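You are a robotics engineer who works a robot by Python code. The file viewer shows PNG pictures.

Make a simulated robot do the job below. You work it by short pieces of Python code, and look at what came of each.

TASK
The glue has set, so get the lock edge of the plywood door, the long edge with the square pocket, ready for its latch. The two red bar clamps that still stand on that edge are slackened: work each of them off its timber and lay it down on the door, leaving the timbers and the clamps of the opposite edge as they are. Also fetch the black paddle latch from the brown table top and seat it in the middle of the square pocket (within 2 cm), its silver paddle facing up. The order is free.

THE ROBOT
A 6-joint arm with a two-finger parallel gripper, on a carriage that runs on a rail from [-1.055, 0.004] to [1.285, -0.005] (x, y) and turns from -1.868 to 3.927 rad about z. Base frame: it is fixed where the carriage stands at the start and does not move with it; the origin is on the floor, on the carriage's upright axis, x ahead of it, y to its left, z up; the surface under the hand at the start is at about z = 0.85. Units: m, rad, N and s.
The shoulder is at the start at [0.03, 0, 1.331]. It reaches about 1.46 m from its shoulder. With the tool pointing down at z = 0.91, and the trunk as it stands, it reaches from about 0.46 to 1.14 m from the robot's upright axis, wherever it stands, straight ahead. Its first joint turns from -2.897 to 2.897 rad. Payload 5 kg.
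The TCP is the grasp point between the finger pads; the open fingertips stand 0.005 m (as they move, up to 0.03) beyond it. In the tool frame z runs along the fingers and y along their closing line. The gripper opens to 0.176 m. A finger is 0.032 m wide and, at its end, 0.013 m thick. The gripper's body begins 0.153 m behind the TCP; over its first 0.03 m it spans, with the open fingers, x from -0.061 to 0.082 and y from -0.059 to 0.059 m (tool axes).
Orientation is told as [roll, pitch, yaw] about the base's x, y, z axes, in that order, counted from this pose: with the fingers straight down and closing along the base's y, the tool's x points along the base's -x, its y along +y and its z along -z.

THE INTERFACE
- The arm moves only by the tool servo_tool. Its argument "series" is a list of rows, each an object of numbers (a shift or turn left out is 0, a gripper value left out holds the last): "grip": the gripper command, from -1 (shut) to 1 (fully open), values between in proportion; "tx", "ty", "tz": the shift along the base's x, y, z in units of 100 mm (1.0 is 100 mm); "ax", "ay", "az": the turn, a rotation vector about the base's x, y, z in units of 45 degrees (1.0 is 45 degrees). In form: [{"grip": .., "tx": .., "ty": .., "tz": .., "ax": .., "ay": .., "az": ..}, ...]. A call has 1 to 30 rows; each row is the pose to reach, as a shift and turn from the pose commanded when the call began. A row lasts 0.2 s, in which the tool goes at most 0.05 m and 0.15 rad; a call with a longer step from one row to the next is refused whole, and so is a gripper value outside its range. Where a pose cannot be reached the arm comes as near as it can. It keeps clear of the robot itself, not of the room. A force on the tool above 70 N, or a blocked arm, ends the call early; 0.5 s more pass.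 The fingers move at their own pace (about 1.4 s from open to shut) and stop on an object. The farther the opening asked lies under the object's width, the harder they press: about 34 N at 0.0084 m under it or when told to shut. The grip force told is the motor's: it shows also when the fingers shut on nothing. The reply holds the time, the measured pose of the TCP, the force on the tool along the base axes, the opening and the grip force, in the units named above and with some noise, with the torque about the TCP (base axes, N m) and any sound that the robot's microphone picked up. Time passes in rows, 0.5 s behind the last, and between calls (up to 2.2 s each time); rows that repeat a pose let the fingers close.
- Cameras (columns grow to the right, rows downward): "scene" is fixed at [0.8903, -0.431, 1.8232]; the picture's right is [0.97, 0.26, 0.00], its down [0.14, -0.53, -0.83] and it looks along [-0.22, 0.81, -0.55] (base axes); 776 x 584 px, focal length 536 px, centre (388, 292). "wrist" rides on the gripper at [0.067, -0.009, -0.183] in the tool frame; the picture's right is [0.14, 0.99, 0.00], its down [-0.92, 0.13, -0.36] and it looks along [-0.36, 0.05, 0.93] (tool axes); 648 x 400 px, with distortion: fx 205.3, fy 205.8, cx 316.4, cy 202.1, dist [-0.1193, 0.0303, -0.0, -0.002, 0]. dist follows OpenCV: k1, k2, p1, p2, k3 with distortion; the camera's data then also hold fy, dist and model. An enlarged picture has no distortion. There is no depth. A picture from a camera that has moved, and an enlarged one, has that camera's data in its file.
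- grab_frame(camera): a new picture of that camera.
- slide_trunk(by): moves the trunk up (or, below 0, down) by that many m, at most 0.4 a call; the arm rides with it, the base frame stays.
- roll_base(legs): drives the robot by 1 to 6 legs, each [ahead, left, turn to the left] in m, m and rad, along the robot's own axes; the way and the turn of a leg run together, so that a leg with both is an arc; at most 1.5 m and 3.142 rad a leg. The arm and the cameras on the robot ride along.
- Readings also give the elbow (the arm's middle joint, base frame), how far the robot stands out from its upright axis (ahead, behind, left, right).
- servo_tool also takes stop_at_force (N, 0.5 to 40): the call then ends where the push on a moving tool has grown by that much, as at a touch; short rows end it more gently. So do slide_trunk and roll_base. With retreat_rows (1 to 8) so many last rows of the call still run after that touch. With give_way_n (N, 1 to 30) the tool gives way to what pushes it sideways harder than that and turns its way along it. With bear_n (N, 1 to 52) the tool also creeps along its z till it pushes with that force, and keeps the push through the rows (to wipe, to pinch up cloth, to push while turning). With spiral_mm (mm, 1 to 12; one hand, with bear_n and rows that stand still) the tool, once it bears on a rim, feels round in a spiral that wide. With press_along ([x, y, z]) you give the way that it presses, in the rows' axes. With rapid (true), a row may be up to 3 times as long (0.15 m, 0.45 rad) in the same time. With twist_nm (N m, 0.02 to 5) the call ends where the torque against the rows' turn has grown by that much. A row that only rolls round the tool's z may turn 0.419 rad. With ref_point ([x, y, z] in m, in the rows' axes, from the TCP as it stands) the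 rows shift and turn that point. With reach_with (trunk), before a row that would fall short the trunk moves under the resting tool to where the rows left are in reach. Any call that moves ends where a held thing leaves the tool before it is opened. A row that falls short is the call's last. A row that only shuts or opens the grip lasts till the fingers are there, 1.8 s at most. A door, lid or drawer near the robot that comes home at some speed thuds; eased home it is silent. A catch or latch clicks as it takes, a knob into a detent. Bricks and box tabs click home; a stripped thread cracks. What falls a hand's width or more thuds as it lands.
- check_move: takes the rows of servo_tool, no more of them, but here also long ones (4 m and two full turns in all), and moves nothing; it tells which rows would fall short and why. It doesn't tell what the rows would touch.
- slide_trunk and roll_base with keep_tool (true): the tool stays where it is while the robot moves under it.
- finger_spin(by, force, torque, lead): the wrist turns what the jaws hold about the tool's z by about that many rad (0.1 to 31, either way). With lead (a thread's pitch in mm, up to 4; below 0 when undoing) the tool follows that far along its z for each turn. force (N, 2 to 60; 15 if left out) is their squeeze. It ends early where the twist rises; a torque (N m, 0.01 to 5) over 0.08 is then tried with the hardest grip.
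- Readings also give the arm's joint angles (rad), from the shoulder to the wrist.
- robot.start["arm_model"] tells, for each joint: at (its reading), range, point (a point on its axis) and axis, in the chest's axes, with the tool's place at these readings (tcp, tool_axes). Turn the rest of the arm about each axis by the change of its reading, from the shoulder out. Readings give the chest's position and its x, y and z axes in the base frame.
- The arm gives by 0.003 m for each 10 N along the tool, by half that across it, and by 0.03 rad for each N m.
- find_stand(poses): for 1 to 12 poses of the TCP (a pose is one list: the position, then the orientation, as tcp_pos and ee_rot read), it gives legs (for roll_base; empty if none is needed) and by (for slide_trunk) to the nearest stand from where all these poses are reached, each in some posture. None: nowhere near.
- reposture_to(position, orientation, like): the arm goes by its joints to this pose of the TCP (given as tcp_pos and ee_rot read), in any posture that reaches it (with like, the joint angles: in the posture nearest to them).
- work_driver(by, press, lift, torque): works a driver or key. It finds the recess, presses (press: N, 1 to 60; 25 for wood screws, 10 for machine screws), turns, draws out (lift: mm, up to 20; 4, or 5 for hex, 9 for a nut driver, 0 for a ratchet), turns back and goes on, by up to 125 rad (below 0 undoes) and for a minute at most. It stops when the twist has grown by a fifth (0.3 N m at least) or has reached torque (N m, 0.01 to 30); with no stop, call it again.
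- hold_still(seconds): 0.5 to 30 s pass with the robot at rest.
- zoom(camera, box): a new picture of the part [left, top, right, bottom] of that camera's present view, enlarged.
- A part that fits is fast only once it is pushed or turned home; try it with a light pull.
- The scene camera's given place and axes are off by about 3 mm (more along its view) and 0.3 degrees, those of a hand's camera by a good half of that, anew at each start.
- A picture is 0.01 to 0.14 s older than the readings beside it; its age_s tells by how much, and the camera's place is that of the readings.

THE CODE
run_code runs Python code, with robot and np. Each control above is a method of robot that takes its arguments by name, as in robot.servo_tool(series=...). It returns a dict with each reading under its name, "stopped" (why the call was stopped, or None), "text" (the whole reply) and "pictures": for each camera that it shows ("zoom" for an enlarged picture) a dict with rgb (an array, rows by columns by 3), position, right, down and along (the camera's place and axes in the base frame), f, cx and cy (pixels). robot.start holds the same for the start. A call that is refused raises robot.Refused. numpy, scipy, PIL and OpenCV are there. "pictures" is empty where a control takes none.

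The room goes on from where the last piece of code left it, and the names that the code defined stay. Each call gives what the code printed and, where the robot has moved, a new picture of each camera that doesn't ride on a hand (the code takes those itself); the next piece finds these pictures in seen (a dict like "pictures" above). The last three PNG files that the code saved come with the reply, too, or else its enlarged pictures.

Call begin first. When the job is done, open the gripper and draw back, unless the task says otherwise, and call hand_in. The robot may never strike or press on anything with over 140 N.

Request:
begin()

```text
The code runs in /workdir/runs/start0.
time: 0.0
tcp_pos: [0.1101, 0.8651, 1.3068]
ee_rot: [0.0, 0.0, 0.0]
contact_force: [-0.9, -0.2, -0.4]
moment: [0.02, 0.0, -0.01]
width: 0.1762
gripper_force: 0.1
joint angles: [-1.477, 0.656, 0.0, 1.398, 0.0, 1.087, 1.477]
elbow: [0.0699, 0.4325, 1.8174]
trunk travel left (down, up): [-0.298, 0.052]
robot x, y, heading: [0.0022, 0.0001, -0.0]
stands out: [1.515, 1.285, 0.986, 0.247]
chest position: [-0.0002, -0.0007, 1.3307]
chest axes: [[1.0, 0.0, 0.0], [0.0, 1.0, 0.0], [0.0, 0.0, 1.0]]
at 0 s; pictures: scene
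```

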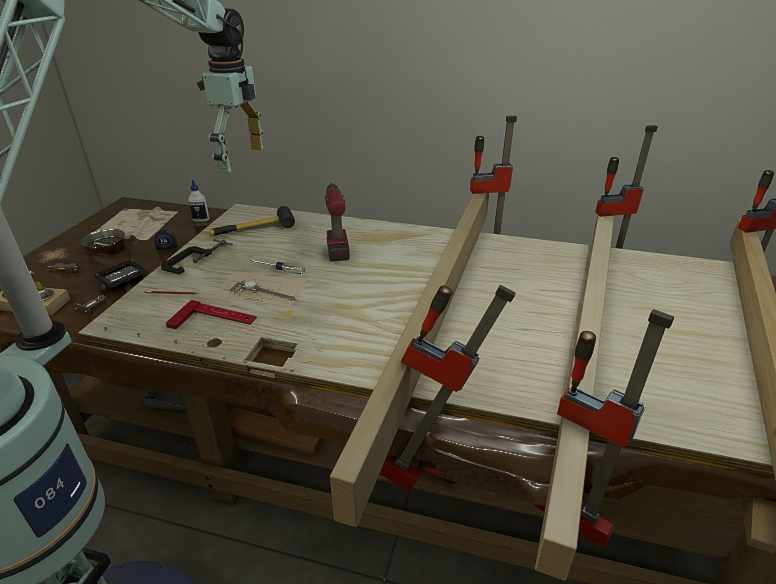

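```python
print(robot.start.keys())
for k,v in robot.start.items():
    if k not in('pictures','text'): print(k,v)
from PIL import Image
import cv2
def save(p,name,scale=1):
    im=Image.fromarray(p['rgb'] if isinstance(p,dict) else p)
    if scale!=1: im=im.resize((int(im.width*scale),int(im.height*scale)),Image.LANCZOS)
    im.save(name)
z=robot.zoom(camera='scene',box=[320,260,560,540]); save(z['pictures']['zoom'],'a.png')
print({k:v for k,v in z['pictures']['zoom'].items() if k!='rgb'}, z['pictures']['zoom']['rgb'].shape)
z=robot.zoom(camera='scene',box=[500,290,740,584]); save(z['pictures']['zoom'],'b.png')
w=robot.grab_frame(camera='wrist'); save(w['pictures']['wrist'],'c.png',2)
print({k:v for k,v in w['pictures']['wrist'].items() if k!='rgb'})
```

```text
dict_keys(['stopped', 'text', 'time', 'tcp_pos', 'ee_rot', 'contact_force', 'moment', 'width', 'gripper_force', 'joint angles', 'elbow', 'trunk travel left (down, up)', 'robot x, y, heading', 'stands out', 'chest position', 'chest axes', 'pictures', 'arm_model'])
stopped None
time 0.0
tcp_pos [0.1101, 0.8651, 1.3068]
ee_rot [0.0, 0.0, 0.0]
contact_force [-0.9, -0.2, -0.4]
moment [0.02, 0.0, -0.01]
width 0.1762
gripper_force 0.1
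joint angles [-1.477, 0.656, 0.0, 1.398, 0.0, 1.087, 1.477]
elbow [0.0699, 0.4325, 1.8174]
trunk travel left (down, up) [-0.298, 0.052]
robot x, y, heading [0.0022, 0.0001, -0.0]
stands out [1.515, 1.285, 0.986, 0.247]
chest position [-0.0002, -0.0007, 1.3307]
chest axes [[1.0, 0.0, 0.0], [0.0, 1.0, 0.0], [0.0, 0.0, 1.0]]
arm_model {'at': [-1.4769, 0.65642, 0.0, 1.39731, 0.0, 1.08786, 1.47672], 'range': [[-2.86234, 2.86234], [-1.46608, 2.05949], [0.0, 0.0], [0.03491, 2.56563], [-2.86234, 2.86234], [-2.00713, 2.00713], [-3.00197, 3.00197]], 'point': [[0.03, 0.0, -0.178], [0.03, 0.0, 0.0], [0.0412, 0.1184, 0.1544], [0.0705, 0.4302, 0.4871], [0.085, 0.5837, 0.4571], [0.1116, 0.8658, 0.3085], [0.1116, 0.8658, 0.2385]], 'axis': [[0.0, 0.0, -1.0], [-0.9956, 0.0938, 0.0], [0.0, 0.0, 0.0], [-0.9956, 0.0938, 0.0], [0.0831, 0.8817, -0.4644], [-0.9956, 0.0938, 0.0], [0.0, 0.0, -1.0]], 'slides': [False, False, False, False, False, False, False], 'tcp': [0.1116, 0.8658, -0.0245], 'tool_axes': [[-1.0, -0.0001, 0.0], [-0.0001, 1.0, 0.0], [0.0, 0.0, -1.0]]}
{'position': array([ 0.8903, -0.431 ,  1.8232]), 'right': array([0.9655, 0.2604, 0.    ]), 'down': array([ 0.1433, -0.5314, -0.8349]), 'along': array([-0.2174,  0.8061, -0.5504]), 'f': 1116.9, 'cx': 279.5, 'cy': 66.7, 'age_s': 0.101} (584, 776, 3)
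{'position': array([0.0456, 0.8564, 1.4885]), 'right': array([-1.375e-01,  9.905e-01, -6.000e-04]), 'down': array([0.9237, 0.1284, 0.3611]), 'along': array([ 0.3577,  0.0492, -0.9325]), 'f': 205.3, 'cx': 316.4, 'cy': 202.1, 'fy': 205.8, 'dist': array([-0.1193,  0.0303, -0.    , -0.002 ,  0.    ]), 'model': 'radial', 'age_s': 0.045}
at 0 s; pictures: a.png, b.png, c.png
```

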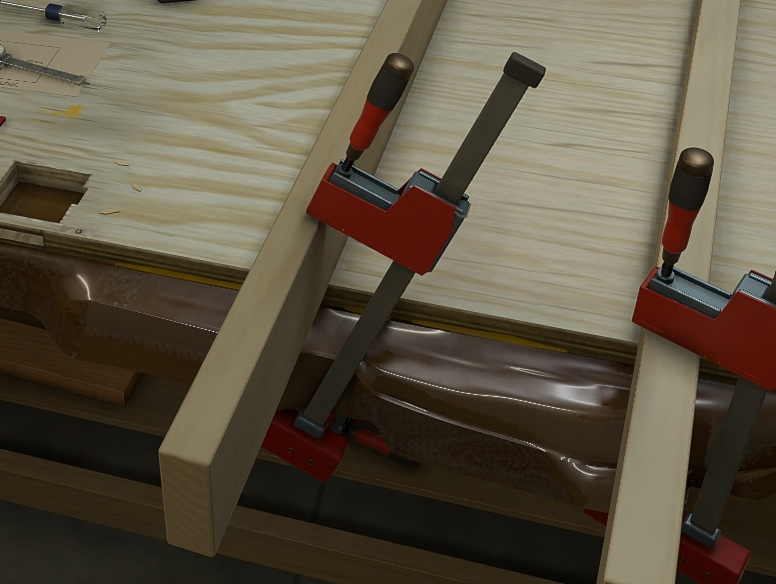

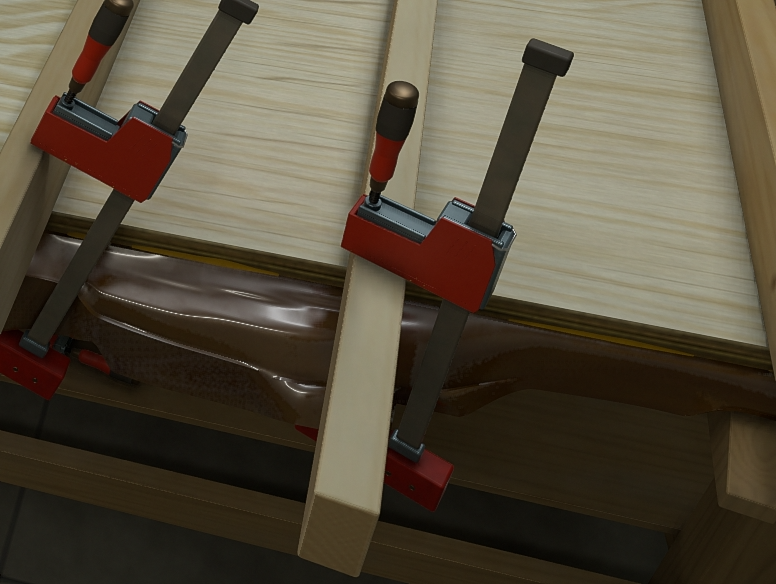

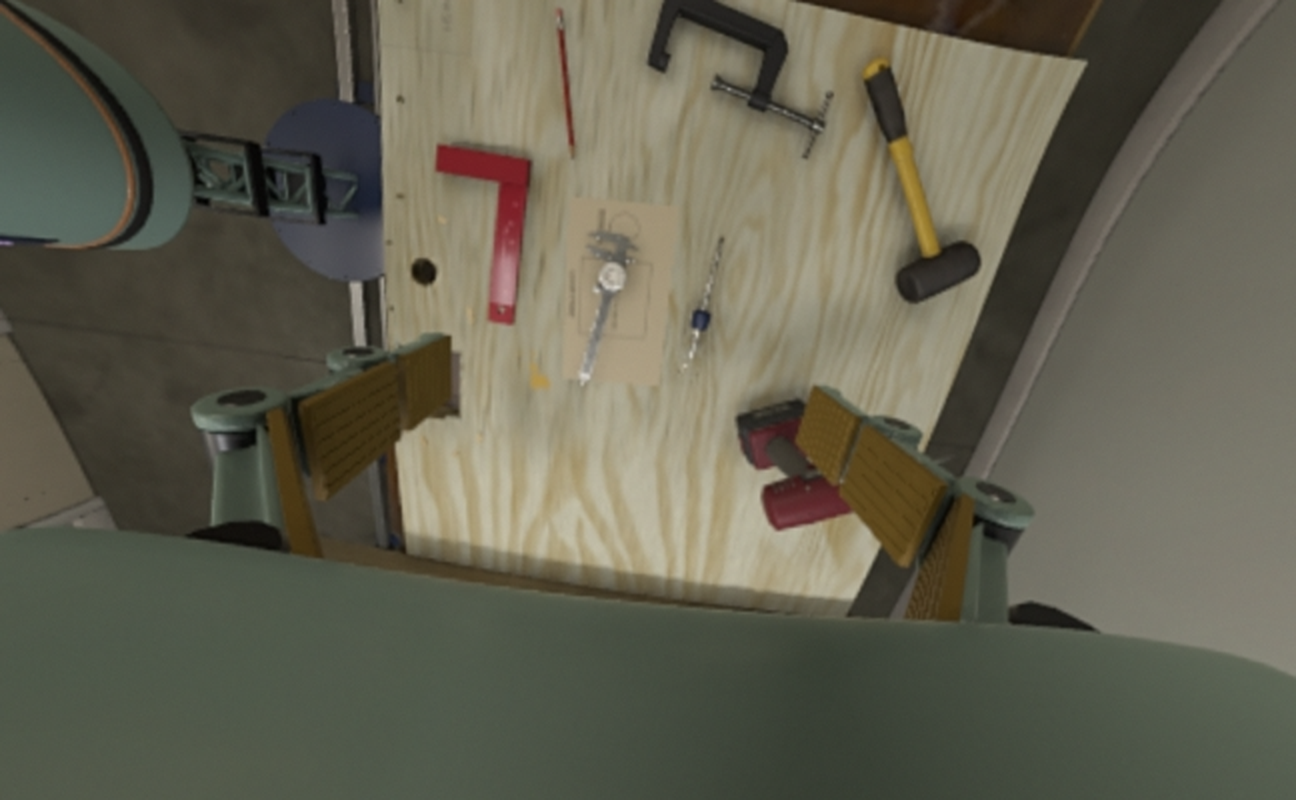

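```python
z=robot.zoom(camera='scene',box=[70,235,180,318]); save(z['pictures']['zoom'],'a.png')
z=robot.zoom(camera='scene',box=[215,310,325,393]); save(z['pictures']['zoom'],'b.png')
z=robot.zoom(camera='scene',box=[0,150,300,376]); save(z['pictures']['zoom'],'c.png')
S0=robot.start['pictures']['scene']
print({k:v for k,v in S0.items() if k!='rgb'})
```

```text
{'position': array([ 0.8903, -0.431 ,  1.8232]), 'right': array([0.9655, 0.2604, 0.    ]), 'down': array([ 0.1433, -0.5314, -0.8349]), 'along': array([-0.2174,  0.8061, -0.5504]), 'f': 535.5, 'cx': 388.0, 'cy': 292.0, 'age_s': 0.101}
at 0 s; pictures: a.png, b.png, c.png
```

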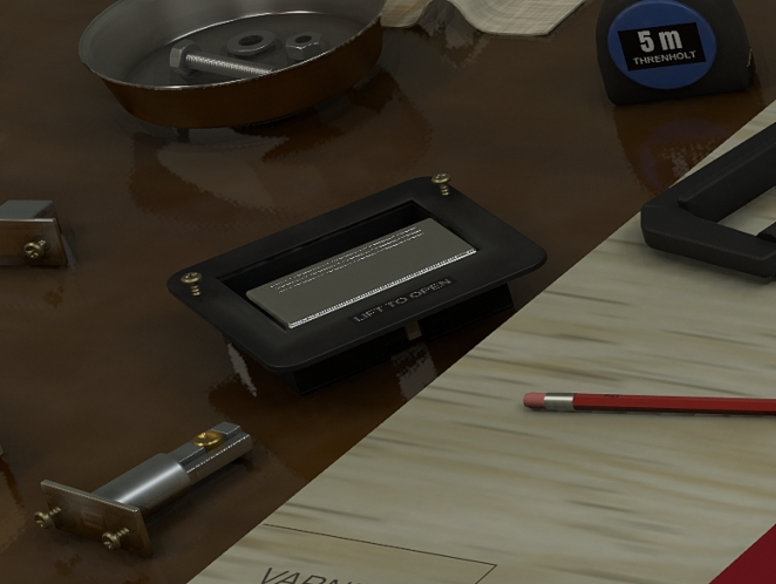

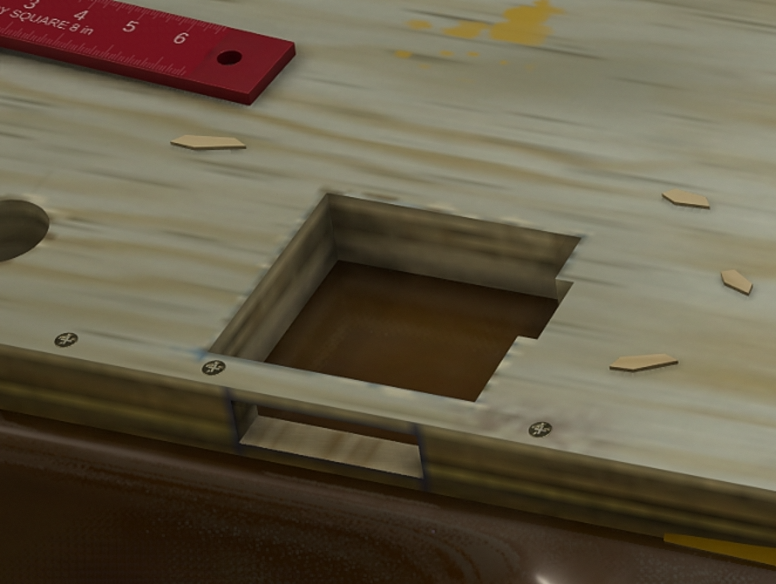

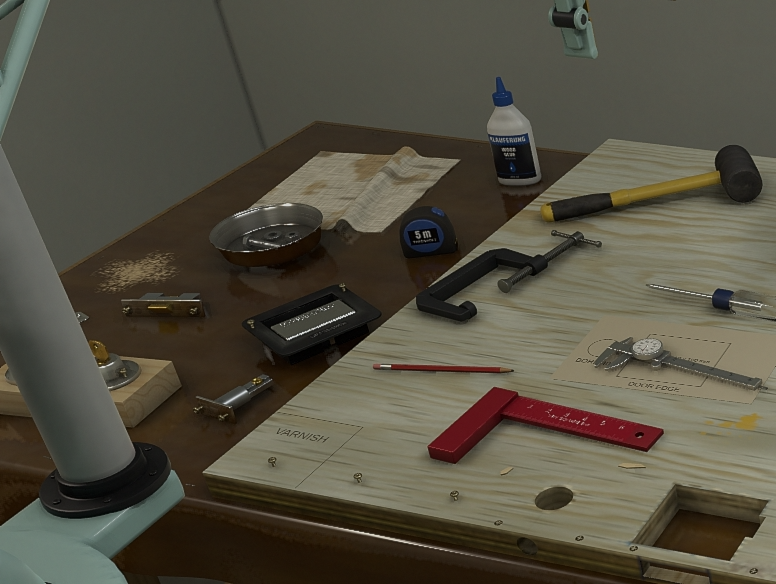

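```python
from scipy.spatial.transform import Rotation as Rot
def ray(p,u,v):
    if 'dist' in p and p.get('dist') is not None:
        K=np.array([[p['f'],0,p['cx']],[0,p.get('fy',p['f']),p['cy']],[0,0,1]])
        x,y=cv2.undistortPointsIter(np.array([[[u,v]]],float),K,np.array(p['dist'],float),None,None,(cv2.TERM_CRITERIA_COUNT|cv2.TERM_CRITERIA_EPS,100,1e-9))[0,0]
    else:
        x=(u-p['cx'])/p['f']; y=(v-p['cy'])/p['f']
    d=np.array(p['along'])+x*np.array(p['right'])+y*np.array(p['down'])
    return np.array(p['position']),d/np.linalg.norm(d)
def onz(p,u,v,z):
    o,d=ray(p,u,v); return o+d*(z-o[2])/d[2]
def onplane(p,u,v,ax,val):
    o,d=ray(p,u,v); return o+d*(val-o[ax])/d[ax]
def tri(*obs):
    A=np.zeros((3,3));b=np.zeros(3);L=[]
    for p,u,v in obs:
        o,d=ray(p,u,v);M=np.eye(3)-np.outer(d,d);A+=M;b+=M@o;L.append((M,o))
    X=np.linalg.solve(A,b)
    return X.round(4),[round(float(np.linalg.norm(M@(X-o))),4) for M,o in L]
def proj(p,X):
    X=np.array(X,float)-p['position']
    c=np.array([X@p['right'],X@p['down'],X@p['along']])
    x,y=c[0]/c[2],c[1]/c[2]
    if p.get('dist') is not None:
        k1,k2,p1,p2,k3=p['dist'];r2=x*x+y*y;g=1+k1*r2+k2*r2*r2+k3*r2**3
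        x,y=x*g+2*p1*x*y+p2*(r2+2*x*x),y*g+p1*(r2+2*y*y)+2*p2*x*y
    return np.array([p['cx']+p['f']*x,p['cy']+p.get('fy',p['f'])*y])
W0=w['pictures']['wrist']
print('hole',tri((S0,214.5,342.5),(W0,424/2,271/2)))
print('square end',tri((S0,256.5,316.5),(W0,514/2,323/2)))
print('door corner',tri((S0,235.5,204),(W0,1086/2,61/2)))
print('pencil tip',tri((S0,198.5,293),(W0,573/2,158/2)))
for n,(u,v) in dict(pk1=(261.5,337.5),pk2=(297.5,343.8),pk3=(282.5,367),pk4=(244.3,360),doorc=(78.5,332.5),edge=(560,428),edge2=(765,468),latch=(120,274)).items():
    print(n,onz(S0,u,v,0.85).round(3))
```

```text
hole (array([0.1177, 0.5647, 0.8888]), [0.0053, 0.0053])
square end (array([0.1771, 0.7012, 0.8921]), [0.0057, 0.0057])
door corner (array([-0.2689,  1.4018,  0.8973]), [0.0043, 0.0043])
pencil tip (array([-0.0527,  0.7659,  0.896 ]), [0.004, 0.004])
pk1 [0.212 0.665 0.85 ]
pk2 [0.325 0.665 0.85 ]
pk3 [0.325 0.561 0.85 ]
pk4 [0.211 0.56  0.85 ]
doorc [-0.322  0.545  0.85 ]
edge [1.055 0.532 0.85 ]
edge2 [1.491 0.53  0.85 ]
latch [-0.424  0.861  0.85 ]
at 0 s; pictures: none, as the robot has not moved
```

```python
R0=np.diag([-1.,1,-1])
st={'last':robot.start}
def Rof(rpy): return Rot.from_euler('xyz',rpy).as_matrix()@R0
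def rpyof(R): return Rot.from_matrix(R@R0).as_euler('xyz')
def upd(r):
    st['last']=r; return r
def cur():
    r=st['last']; return np.array(r['tcp_pos'],float),Rof(r['ee_rot'])
def brief(r):
    print('t',r['time'],'pos',r['tcp_pos'],'rot',r['ee_rot'],'F',r['contact_force'],'M',r['moment'],'w',r['width'],'gf',r['gripper_force'],'stop:',r['stopped'])
    print('   q',r['joint angles'],'elbow',r['elbow'],'base',r['robot x, y, heading'])
    for l in r['text'].split('\n'):
        if any(k in l.lower() for k in('sound','heard','short','thud','click','micro')): print('   !!',l)
def rows_to(p,R,step=0.04,astep=0.12,grip=None,p0=None,Ra=None,nmin=1):
    if p0 is None: p0,Ra=cur()
    d=np.array(p,float)-p0
    rv=Rot.from_matrix(R@Ra.T).as_rotvec() if R is not None else np.zeros(3)
    n=max(nmin,int(np.ceil(max(np.linalg.norm(d)/step,np.linalg.norm(rv)/astep))))
    rows=[]
    for i in range(1,n+1):
        s=i/n
        row=dict(tx=d[0]*s*10,ty=d[1]*s*10,tz=d[2]*s*10,ax=rv[0]*s/(np.pi/4),ay=rv[1]*s/(np.pi/4),az=rv[2]*s/(np.pi/4))
        row={k:float(v) for k,v in row.items()}
        if grip is not None: row['grip']=float(grip)
        rows.append(row)
    return rows
def goto(p,R=None,step=0.04,astep=0.12,grip=None,quiet=False,**kw):
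    for it in range(10):
        rows=rows_to(p,R,step,astep,grip)
        more=len(rows)>30
        r=upd(robot.servo_tool(series=rows[:30],**kw))
        if r['stopped'] or not more: break
    if not quiet or r['stopped']: brief(r)
    return r
def rel(d,**kw):
    rows=rows_to(d,None,kw.pop('step',0.04),grip=kw.pop('grip',None),p0=np.zeros(3),Ra=np.eye(3))
    r=upd(robot.servo_tool(series=rows,**kw)); brief(r); return r
def chk(p,R):
    rows=rows_to(p,R,0.1,0.3)
    r=robot.check_move(series=rows); print(r['text']); return r
def gripto(wd,n=2):
    g=-1 if wd<=0 else min(1,2*wd/0.176-1)
    r=upd(robot.servo_tool(series=[{'grip':float(g)}]*n)); brief(r); return r
def wrist(name=None,scale=2):
    p=robot.grab_frame(camera='wrist')['pictures']['wrist']
    if name: save(p,name,scale)
    return p
def zoom(cam,box,name=None):
    p=robot.zoom(camera=cam,box=[int(b) for b in box])['pictures']['zoom']
    if name: save(p,name)
    return p
def zat(cam,X,half,name=None,base=None):
    if base is None: base=S0 if cam=='scene' else wrist()
    u,v=proj(base,X); H,W=base['rgb'].shape[:2]
    hw=half; hh=half*H/W
    u=min(max(u,hw),W-hw); v=min(max(v,hh),H-hh)
    return zoom(cam,[u-hw,v-hh,u+hw,v+hh],name)
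r=goto([0.25,0.62,1.30],Rof([0,0,0]))
print(r['text'])
W1=wrist('a.png')
```

```text
t 0.7 pos [0.1134, 0.8648, 1.3056] rot [0.0, 0.0, 0.0] F [-0.4, -1.1, 0.4] M [0.01, 0.0, -0.01] w 0.1762 gf 0.0 stop: None
   q [-1.477, 0.654, 0.0, 1.401, 0.0, 1.086, 1.477] elbow [0.0697, 0.4306, 1.8212] base [0.0022, 0.0001, -0.0]
   !! out of reach, approached as far as the arm can: row 1 (row 1: the arm would meet the robot's body; short by 0.034 m and 0.0 rad)
time: 0.7
tcp_pos: [0.1134, 0.8648, 1.3056]
ee_rot: [0.0, 0.0, 0.0]
contact_force: [-0.4, -1.1, 0.4]
moment: [0.01, 0.0, -0.01]
width: 0.1762
gripper_force: 0.0
joint angles: [-1.477, 0.654, 0.0, 1.401, 0.0, 1.086, 1.477]
elbow: [0.0697, 0.4306, 1.8212]
out of reach, approached as far as the arm can: row 1 (row 1: the arm would meet the robot's body; short by 0.034 m and 0.0 rad)
joints allow a turn about the tool's z of: [1.396, -4.363]
trunk travel left (down, up): [-0.298, 0.052]
robot x, y, heading: [0.0022, 0.0001, -0.0]
stands out: [1.515, 1.285, 0.985, 0.247]
chest position: [-0.0002, -0.0007, 1.3307]
chest axes: [[1.0, 0.0, 0.0], [0.0, 1.0, 0.0], [0.0, 0.0, 1.0]]
at 1 s; pictures: scene, a.png
```

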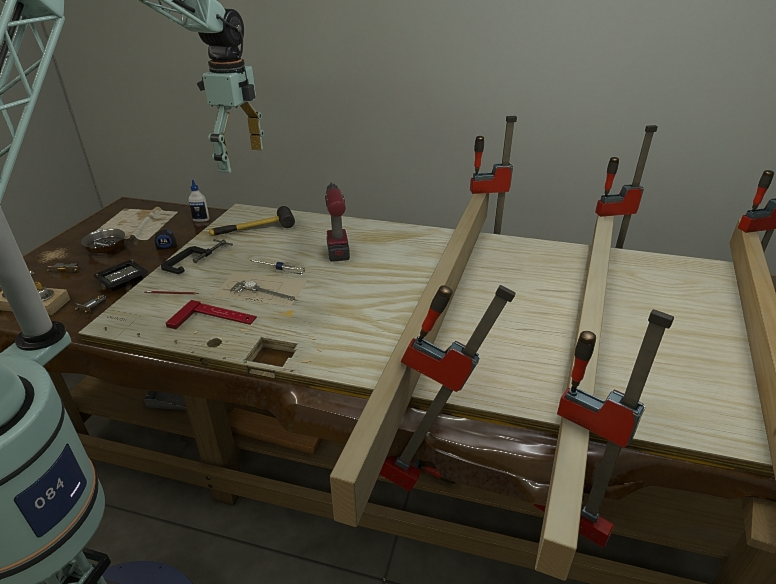

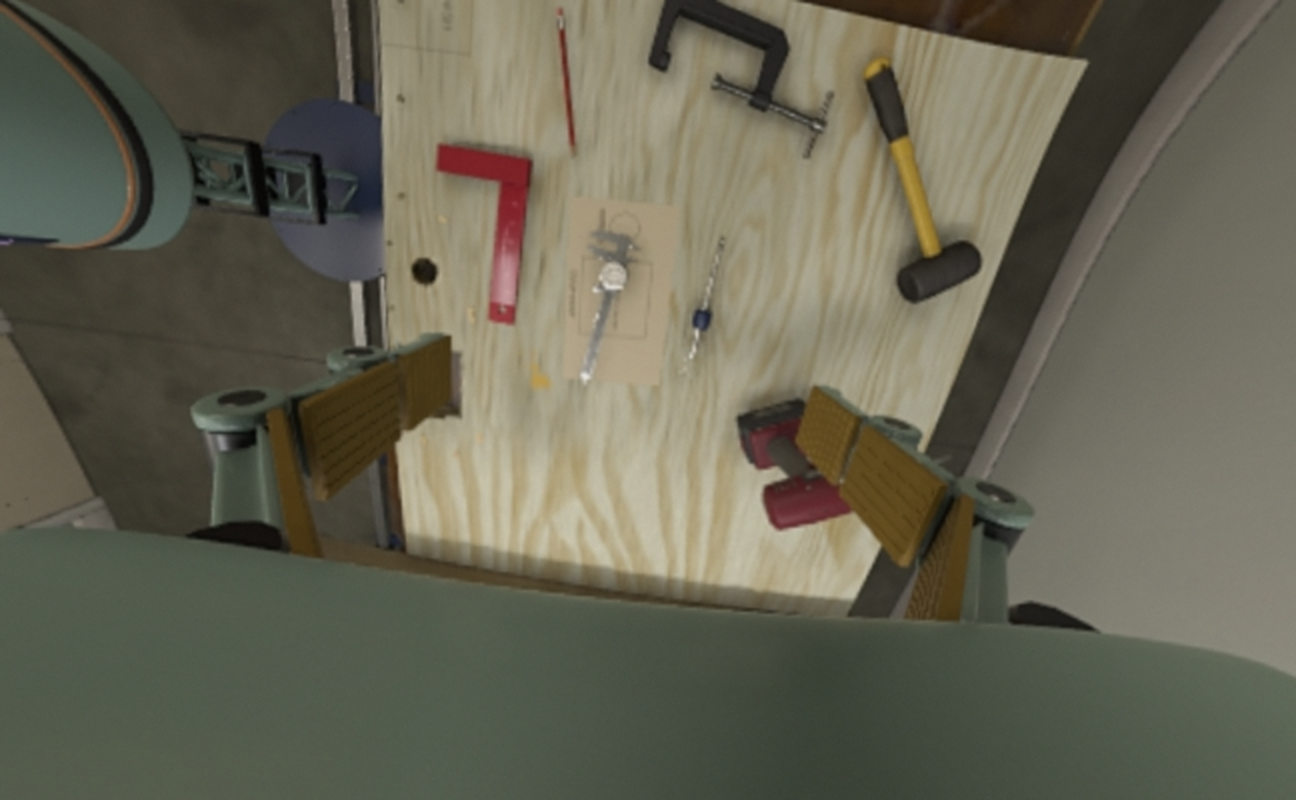

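```python
for z in (1.1,1.2,1.3): print(z,onz(S0,40,338,z).round(3))
for p in ([0.25,0.865,1.3],[0.11,0.62,1.3],[-0.1,0.865,1.3],[-0.35,0.8,1.2],[0.25,0.62,1.1],[0.11,0.865,1.1]):
    print(p); chk(p,Rof([0,0,0]))
print(robot.find_stand(poses=[[0.28,0.57,0.9,0,0,0],[0.28,0.57,1.2,0,0,0]])['text'])
zoom('scene',[0,0,300,584],'a.png')
```

```text
1.1 [-0.077  0.256  1.1  ]
1.2 [0.056 0.161 1.2  ]
1.3 [0.19  0.066 1.3  ]
[0.25, 0.865, 1.3]
every row is in reach
[0.11, 0.62, 1.3]
would fall short: row 1, 2, 3 (row 1: the arm would meet the robot's body; short by 0.082 m and 0.0 rad; no clear posture reaches the last pose from here; with reach_with the robot looks for a place from which the rows are in reach)
[-0.1, 0.865, 1.3]
would fall short: row 1, 2, 3 (row 1: the arm would meet the robot's body; short by 0.071 m and 0.0 rad; no clear posture reaches the last pose from here; it does with the tool turned by [-0.262, 0.0, 0.0] rad about the base axes; with reach_with the robot looks for a place from which the rows are in reach)
[-0.35, 0.8, 1.2]
would fall short: row 1, 2, 3, 4, 5 (row 1: the arm would meet the robot's body; short by 0.096 m and 0.0 rad; another posture of the arm reaches the last pose; with reach_with the robot looks for a place from which the rows are in reach)
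[0.25, 0.62, 1.1]
would fall short: row 1, 2, 3, 4 (row 1: the arm would meet the robot's body; short by 0.087 m and 0.0 rad; another posture of the arm reaches the last pose; with reach_with the robot looks for a place from which the rows are in reach)
[0.11, 0.865, 1.1]
every row is in reach
legs: [[-0.1465, 0.0005, 0.0]]
by: 0.0
at 1 s; pictures: scene, a.png
```

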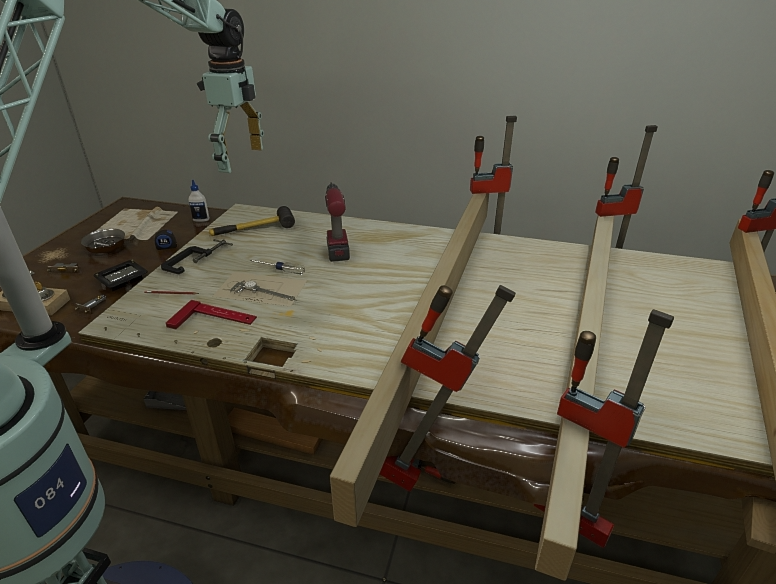

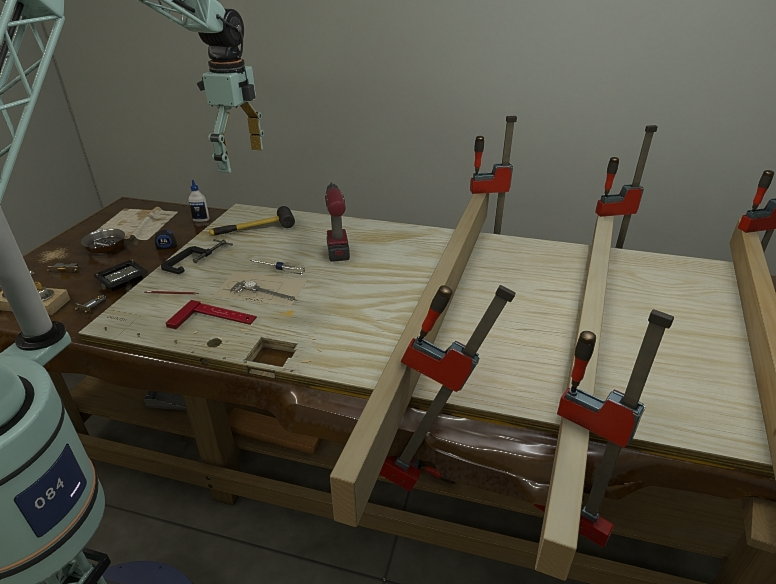

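```python
r=upd(robot.roll_base(legs=[[0,0,1.5708]],keep_tool=True)); print(r['text'])
for p in ([0.25,0.62,1.3],[0.11,0.62,1.3],[-0.35,0.8,1.2],[0.28,0.57,0.9],[0.5,0.5,1.35]):
    print(p); chk(p,Rof([0,0,0]))
```

```text
time: 13.7
tcp_pos: [0.1202, 0.8635, 1.3055]
ee_rot: [0.002, -0.002, -0.006]
contact_force: [1.0, 1.1, -0.9]
moment: [-0.03, 0.01, -0.02]
width: 0.1762
gripper_force: 0.0
joint angles: [0.133, 0.614, 0.0, 1.48, -0.003, 1.045, 1.436]
elbow: [0.0598, 0.4361, 1.8367]
trunk travel left (down, up): [-0.298, 0.052]
robot x, y, heading: [0.0002, -0.0023, 1.557]
stands out: [0.984, 0.247, 1.286, 1.516]
chest position: [-0.0002, -0.0006, 1.3307]
chest axes: [[0.0091, 1.0, -0.0001], [-1.0, 0.0091, 0.0], [0.0, 0.0001, 1.0]]
[0.25, 0.62, 1.3]
every row is in reach
[0.11, 0.62, 1.3]
every row is in reach
[-0.35, 0.8, 1.2]
every row is in reach
[0.28, 0.57, 0.9]
every row is in reach
[0.5, 0.5, 1.35]
every row is in reach
at 14 s; pictures: scene
```

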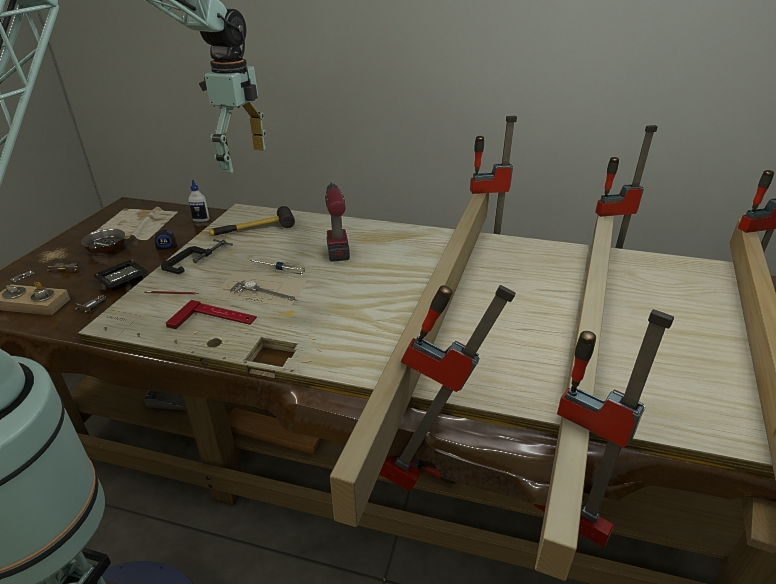

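```python
r=goto([0.27,0.58,1.20],Rof([0,0,0]))
W1=wrist('a.png')
r=goto([0.30,0.58,1.00],Rof([0,0,0]))
W2=wrist('b.png')
Z2=zat('wrist',[0.28,0.58,0.87],90,'c.png',W2)
```

```text
t 16.0 pos [0.2689, 0.5794, 1.2002] rot [0.003, 0.005, 0.003] F [-0.4, -0.5, -0.1] M [-0.02, 0.05, -0.03] w 0.1762 gf 0.0 stop: None
   q [0.449, 0.436, 0.0, 2.122, 0.007, 0.583, 1.103] elbow [0.1398, 0.3115, 1.9026] base [0.0002, -0.0023, 1.557]
t 17.7 pos [0.3019, 0.5799, 1.0002] rot [-0.009, 0.002, -0.004] F [-0.4, -0.4, -0.2] M [0.08, -0.01, 0.02] w 0.1762 gf 0.1 stop: None
   q [0.49, 0.744, 0.0, 2.154, -0.009, 0.253, 1.084] elbow [0.225, 0.4454, 1.7756] base [0.0002, -0.0023, 1.557]
at 18 s; pictures: scene, a.png, b.png, c.png
```

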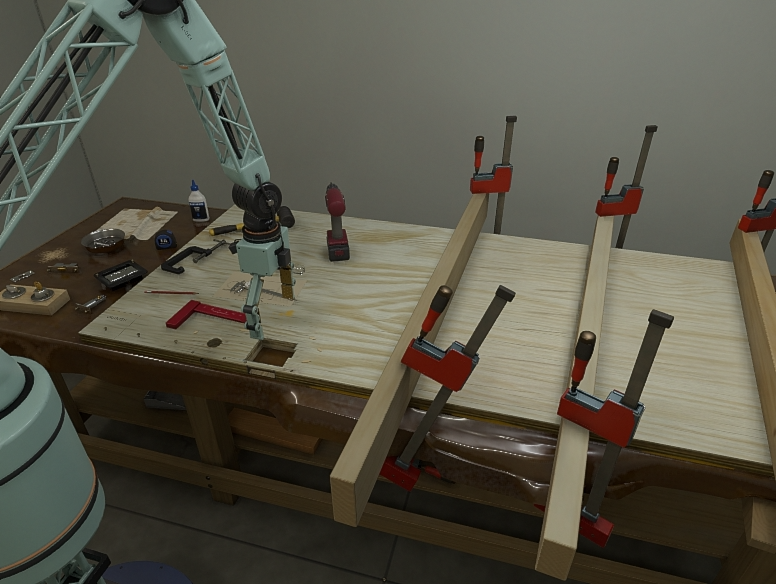

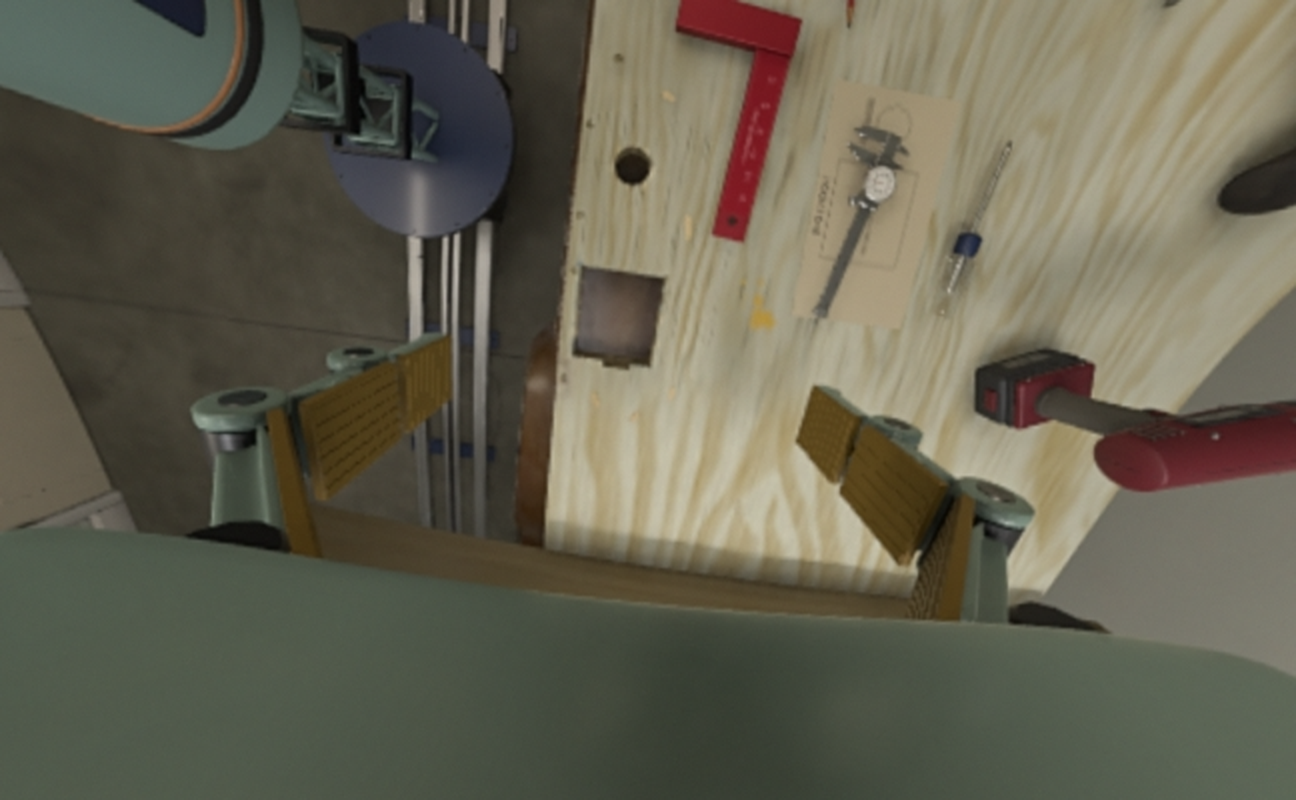

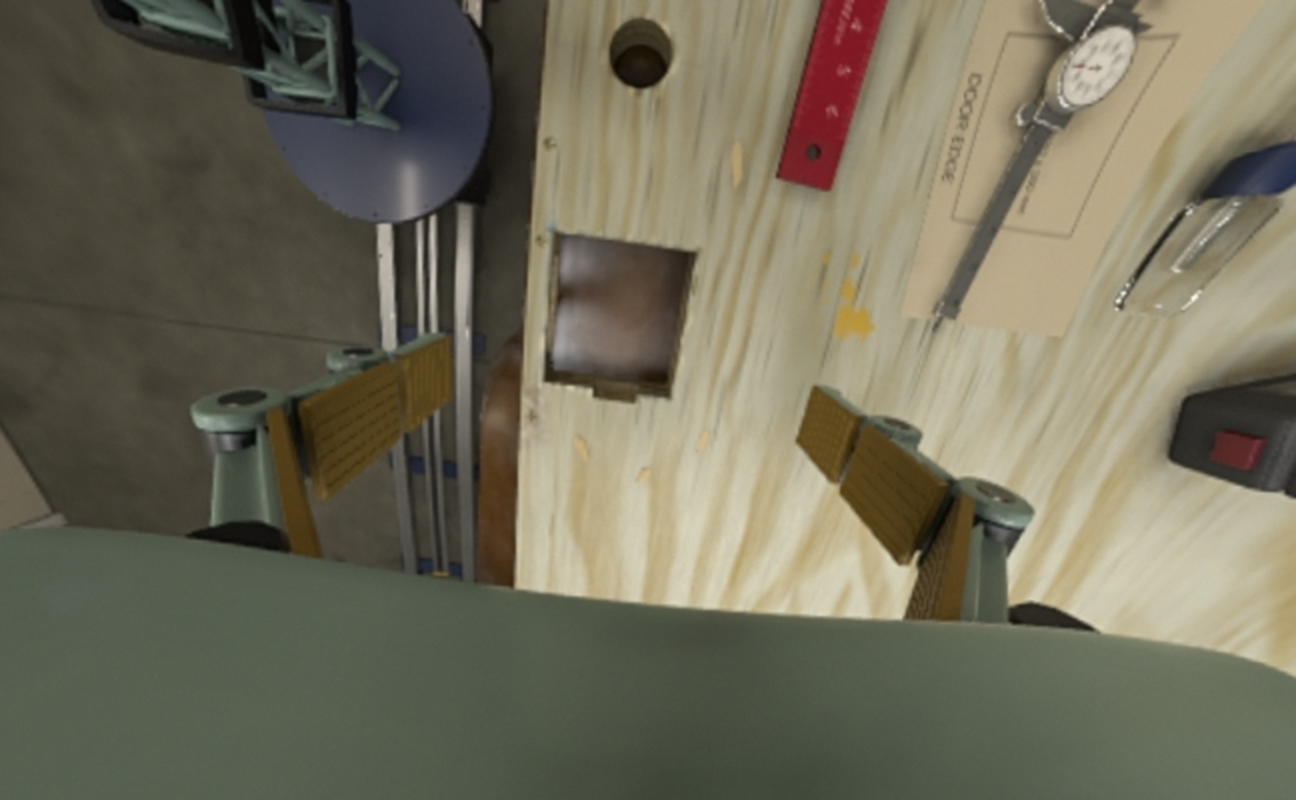

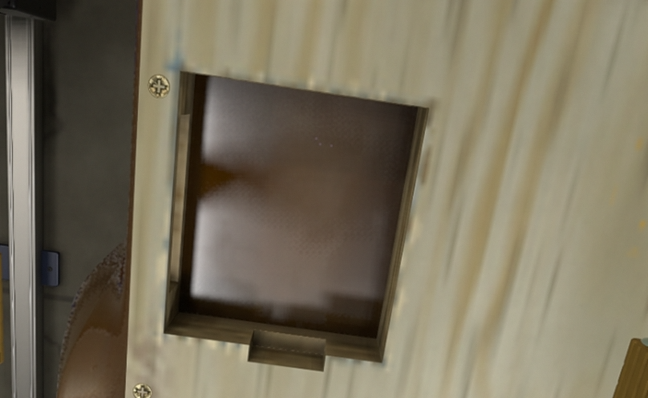

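```python
SZ=zoom('scene',[215,310,325,393])
print('hole W0,W1,W2',tri((W0,424/2,271/2),(W1,632.5/2,165/2),(W2,641/2,53/2)))
print('sq hole',tri((W1,733/2,221/2),(W2,813/2,152/2)), tri((W1,733/2,221/2),(W2,813/2,152/2),(SZ,229,57)))
print('screw',tri((Z2,159,85),(SZ,213,367)),tri((Z2,141,391),(SZ,540,429)))
for a,b,c in [((180,71),(205,353),(581,266)),((429,107),(328,193),(666,278)),((383,362),(582,238),(650,367)),((163,333),(476,402),(572,355))]:
    print(tri((Z2,*a),(SZ,*b)),tri((Z2,*a),(W1,c[0]/2,c[1]/2)))
```

```text
hole W0,W1,W2 (array([0.1151, 0.5586, 0.8808]), [0.0012, 0.0007, 0.0011])
sq hole (array([0.1577, 0.6786, 0.8911]), [0.0, 0.0]) (array([0.1613, 0.6777, 0.8996]), [0.0031, 0.0025, 0.0054])
screw (array([0.2419, 0.5106, 0.8903]), [0.0036, 0.0036]) (array([0.374 , 0.5098, 0.8888]), [0.0045, 0.0045])
(array([0.2353, 0.518 , 0.8897]), [0.003, 0.003]) (array([0.2327, 0.5126, 0.8706]), [0.0003, 0.0003])
(array([0.236 , 0.6169, 0.89  ]), [0.0043, 0.0043]) (array([0.2322, 0.6148, 0.8845]), [0.0005, 0.0005])
(array([0.3448, 0.6179, 0.8876]), [0.0043, 0.0043]) (array([0.3351, 0.6113, 0.9069]), [0.001, 0.001])
(array([0.3446, 0.5182, 0.8884]), [0.0044, 0.0044]) (array([0.3395, 0.5151, 0.8899]), [0.0012, 0.0012])
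at 18 s; pictures: 033_zoom.png
```

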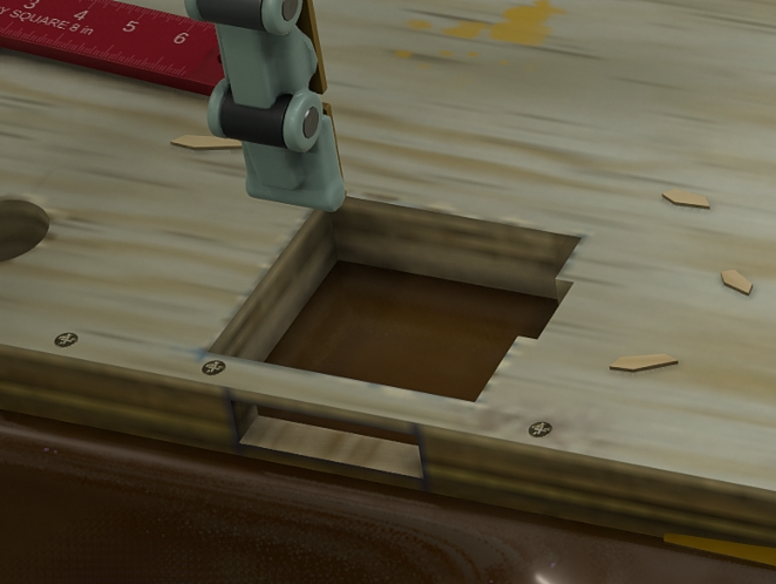

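```python
print(onz(S0,120,272,0.885))
r=goto([0.2,0.62,1.15],Rof([0,0,0]),quiet=True)
r=goto([-0.36,0.80,1.15],Rof([0,0,0]))
W3=wrist('a.png')
Z3=zat('wrist',[-0.38,0.815,0.88],60,'b.png',W3)
```

```text
[-0.3853202   0.82595903  0.885     ]
t 22.5 pos [-0.3622, 0.8, 1.1518] rot [-0.008, -0.002, -0.002] F [-0.1, -0.8, 0.3] M [0.03, -0.05, 0.03] w 0.1762 gf 0.0 stop: None
   q [-0.447, 0.759, 0.0, 1.56, 0.002, 0.831, 2.012] elbow [-0.202, 0.4632, 1.7726] base [0.0002, -0.0023, 1.557]
at 22 s; pictures: scene, a.png, b.png
```

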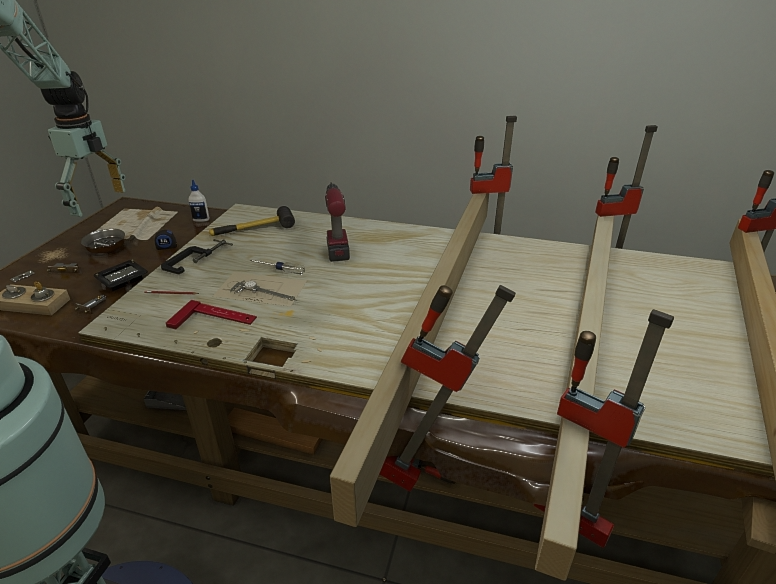

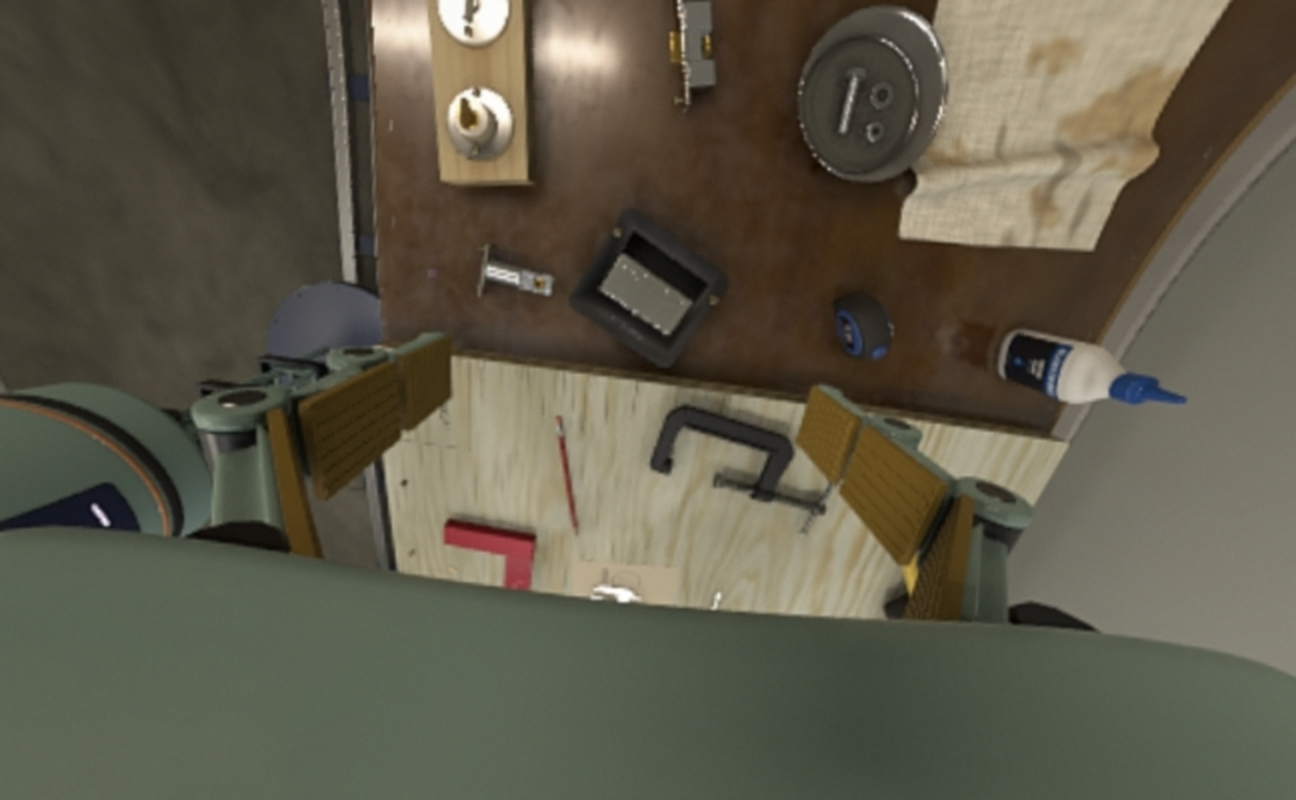

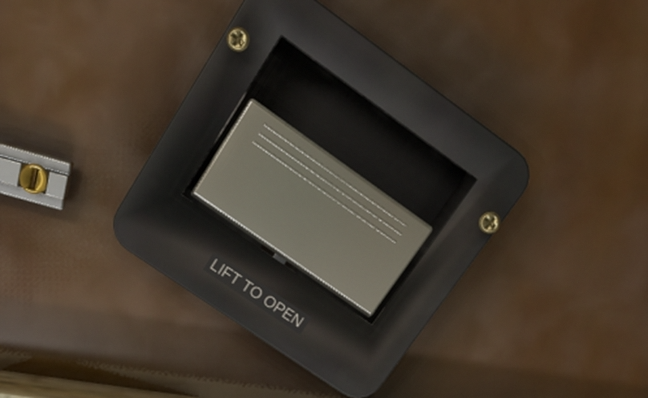

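```python
Z3=zat('wrist',[-0.385,0.815,0.88],80,'a.png',W3)
r=goto([-0.26,0.72,1.02],Rof([0,0,0]))
W4=wrist('b.png')
r=goto([-0.36,0.81,1.00],Rof([0,0,0]))
W5=wrist()
Z5=zat('wrist',[-0.385,0.815,0.88],120,'c.png',W5)
```

```text
t 23.9 pos [-0.2577, 0.7188, 1.0184] rot [0.007, 0.012, -0.002] F [-0.3, 0.0, 1.1] M [0.02, 0.04, 0.04] w 0.1762 gf 0.1 stop: None
   q [-0.363, 0.785, 0.0, 1.915, 0.021, 0.429, 1.909] elbow [-0.1722, 0.4902, 1.7572] base [0.0002, -0.0023, 1.557]
t 25.2 pos [-0.3598, 0.8111, 1.0015] rot [-0.015, -0.013, 0.007] F [1.2, -0.5, 0.1] M [0.09, 0.05, 0.0] w 0.1762 gf 0.0 stop: None
   q [-0.443, 0.93, 0.0, 1.566, -0.009, 0.661, 2.005] elbow [-0.229, 0.5261, 1.6815] base [0.0002, -0.0023, 1.557]
at 25 s; pictures: scene, a.png, b.png, c.png
```

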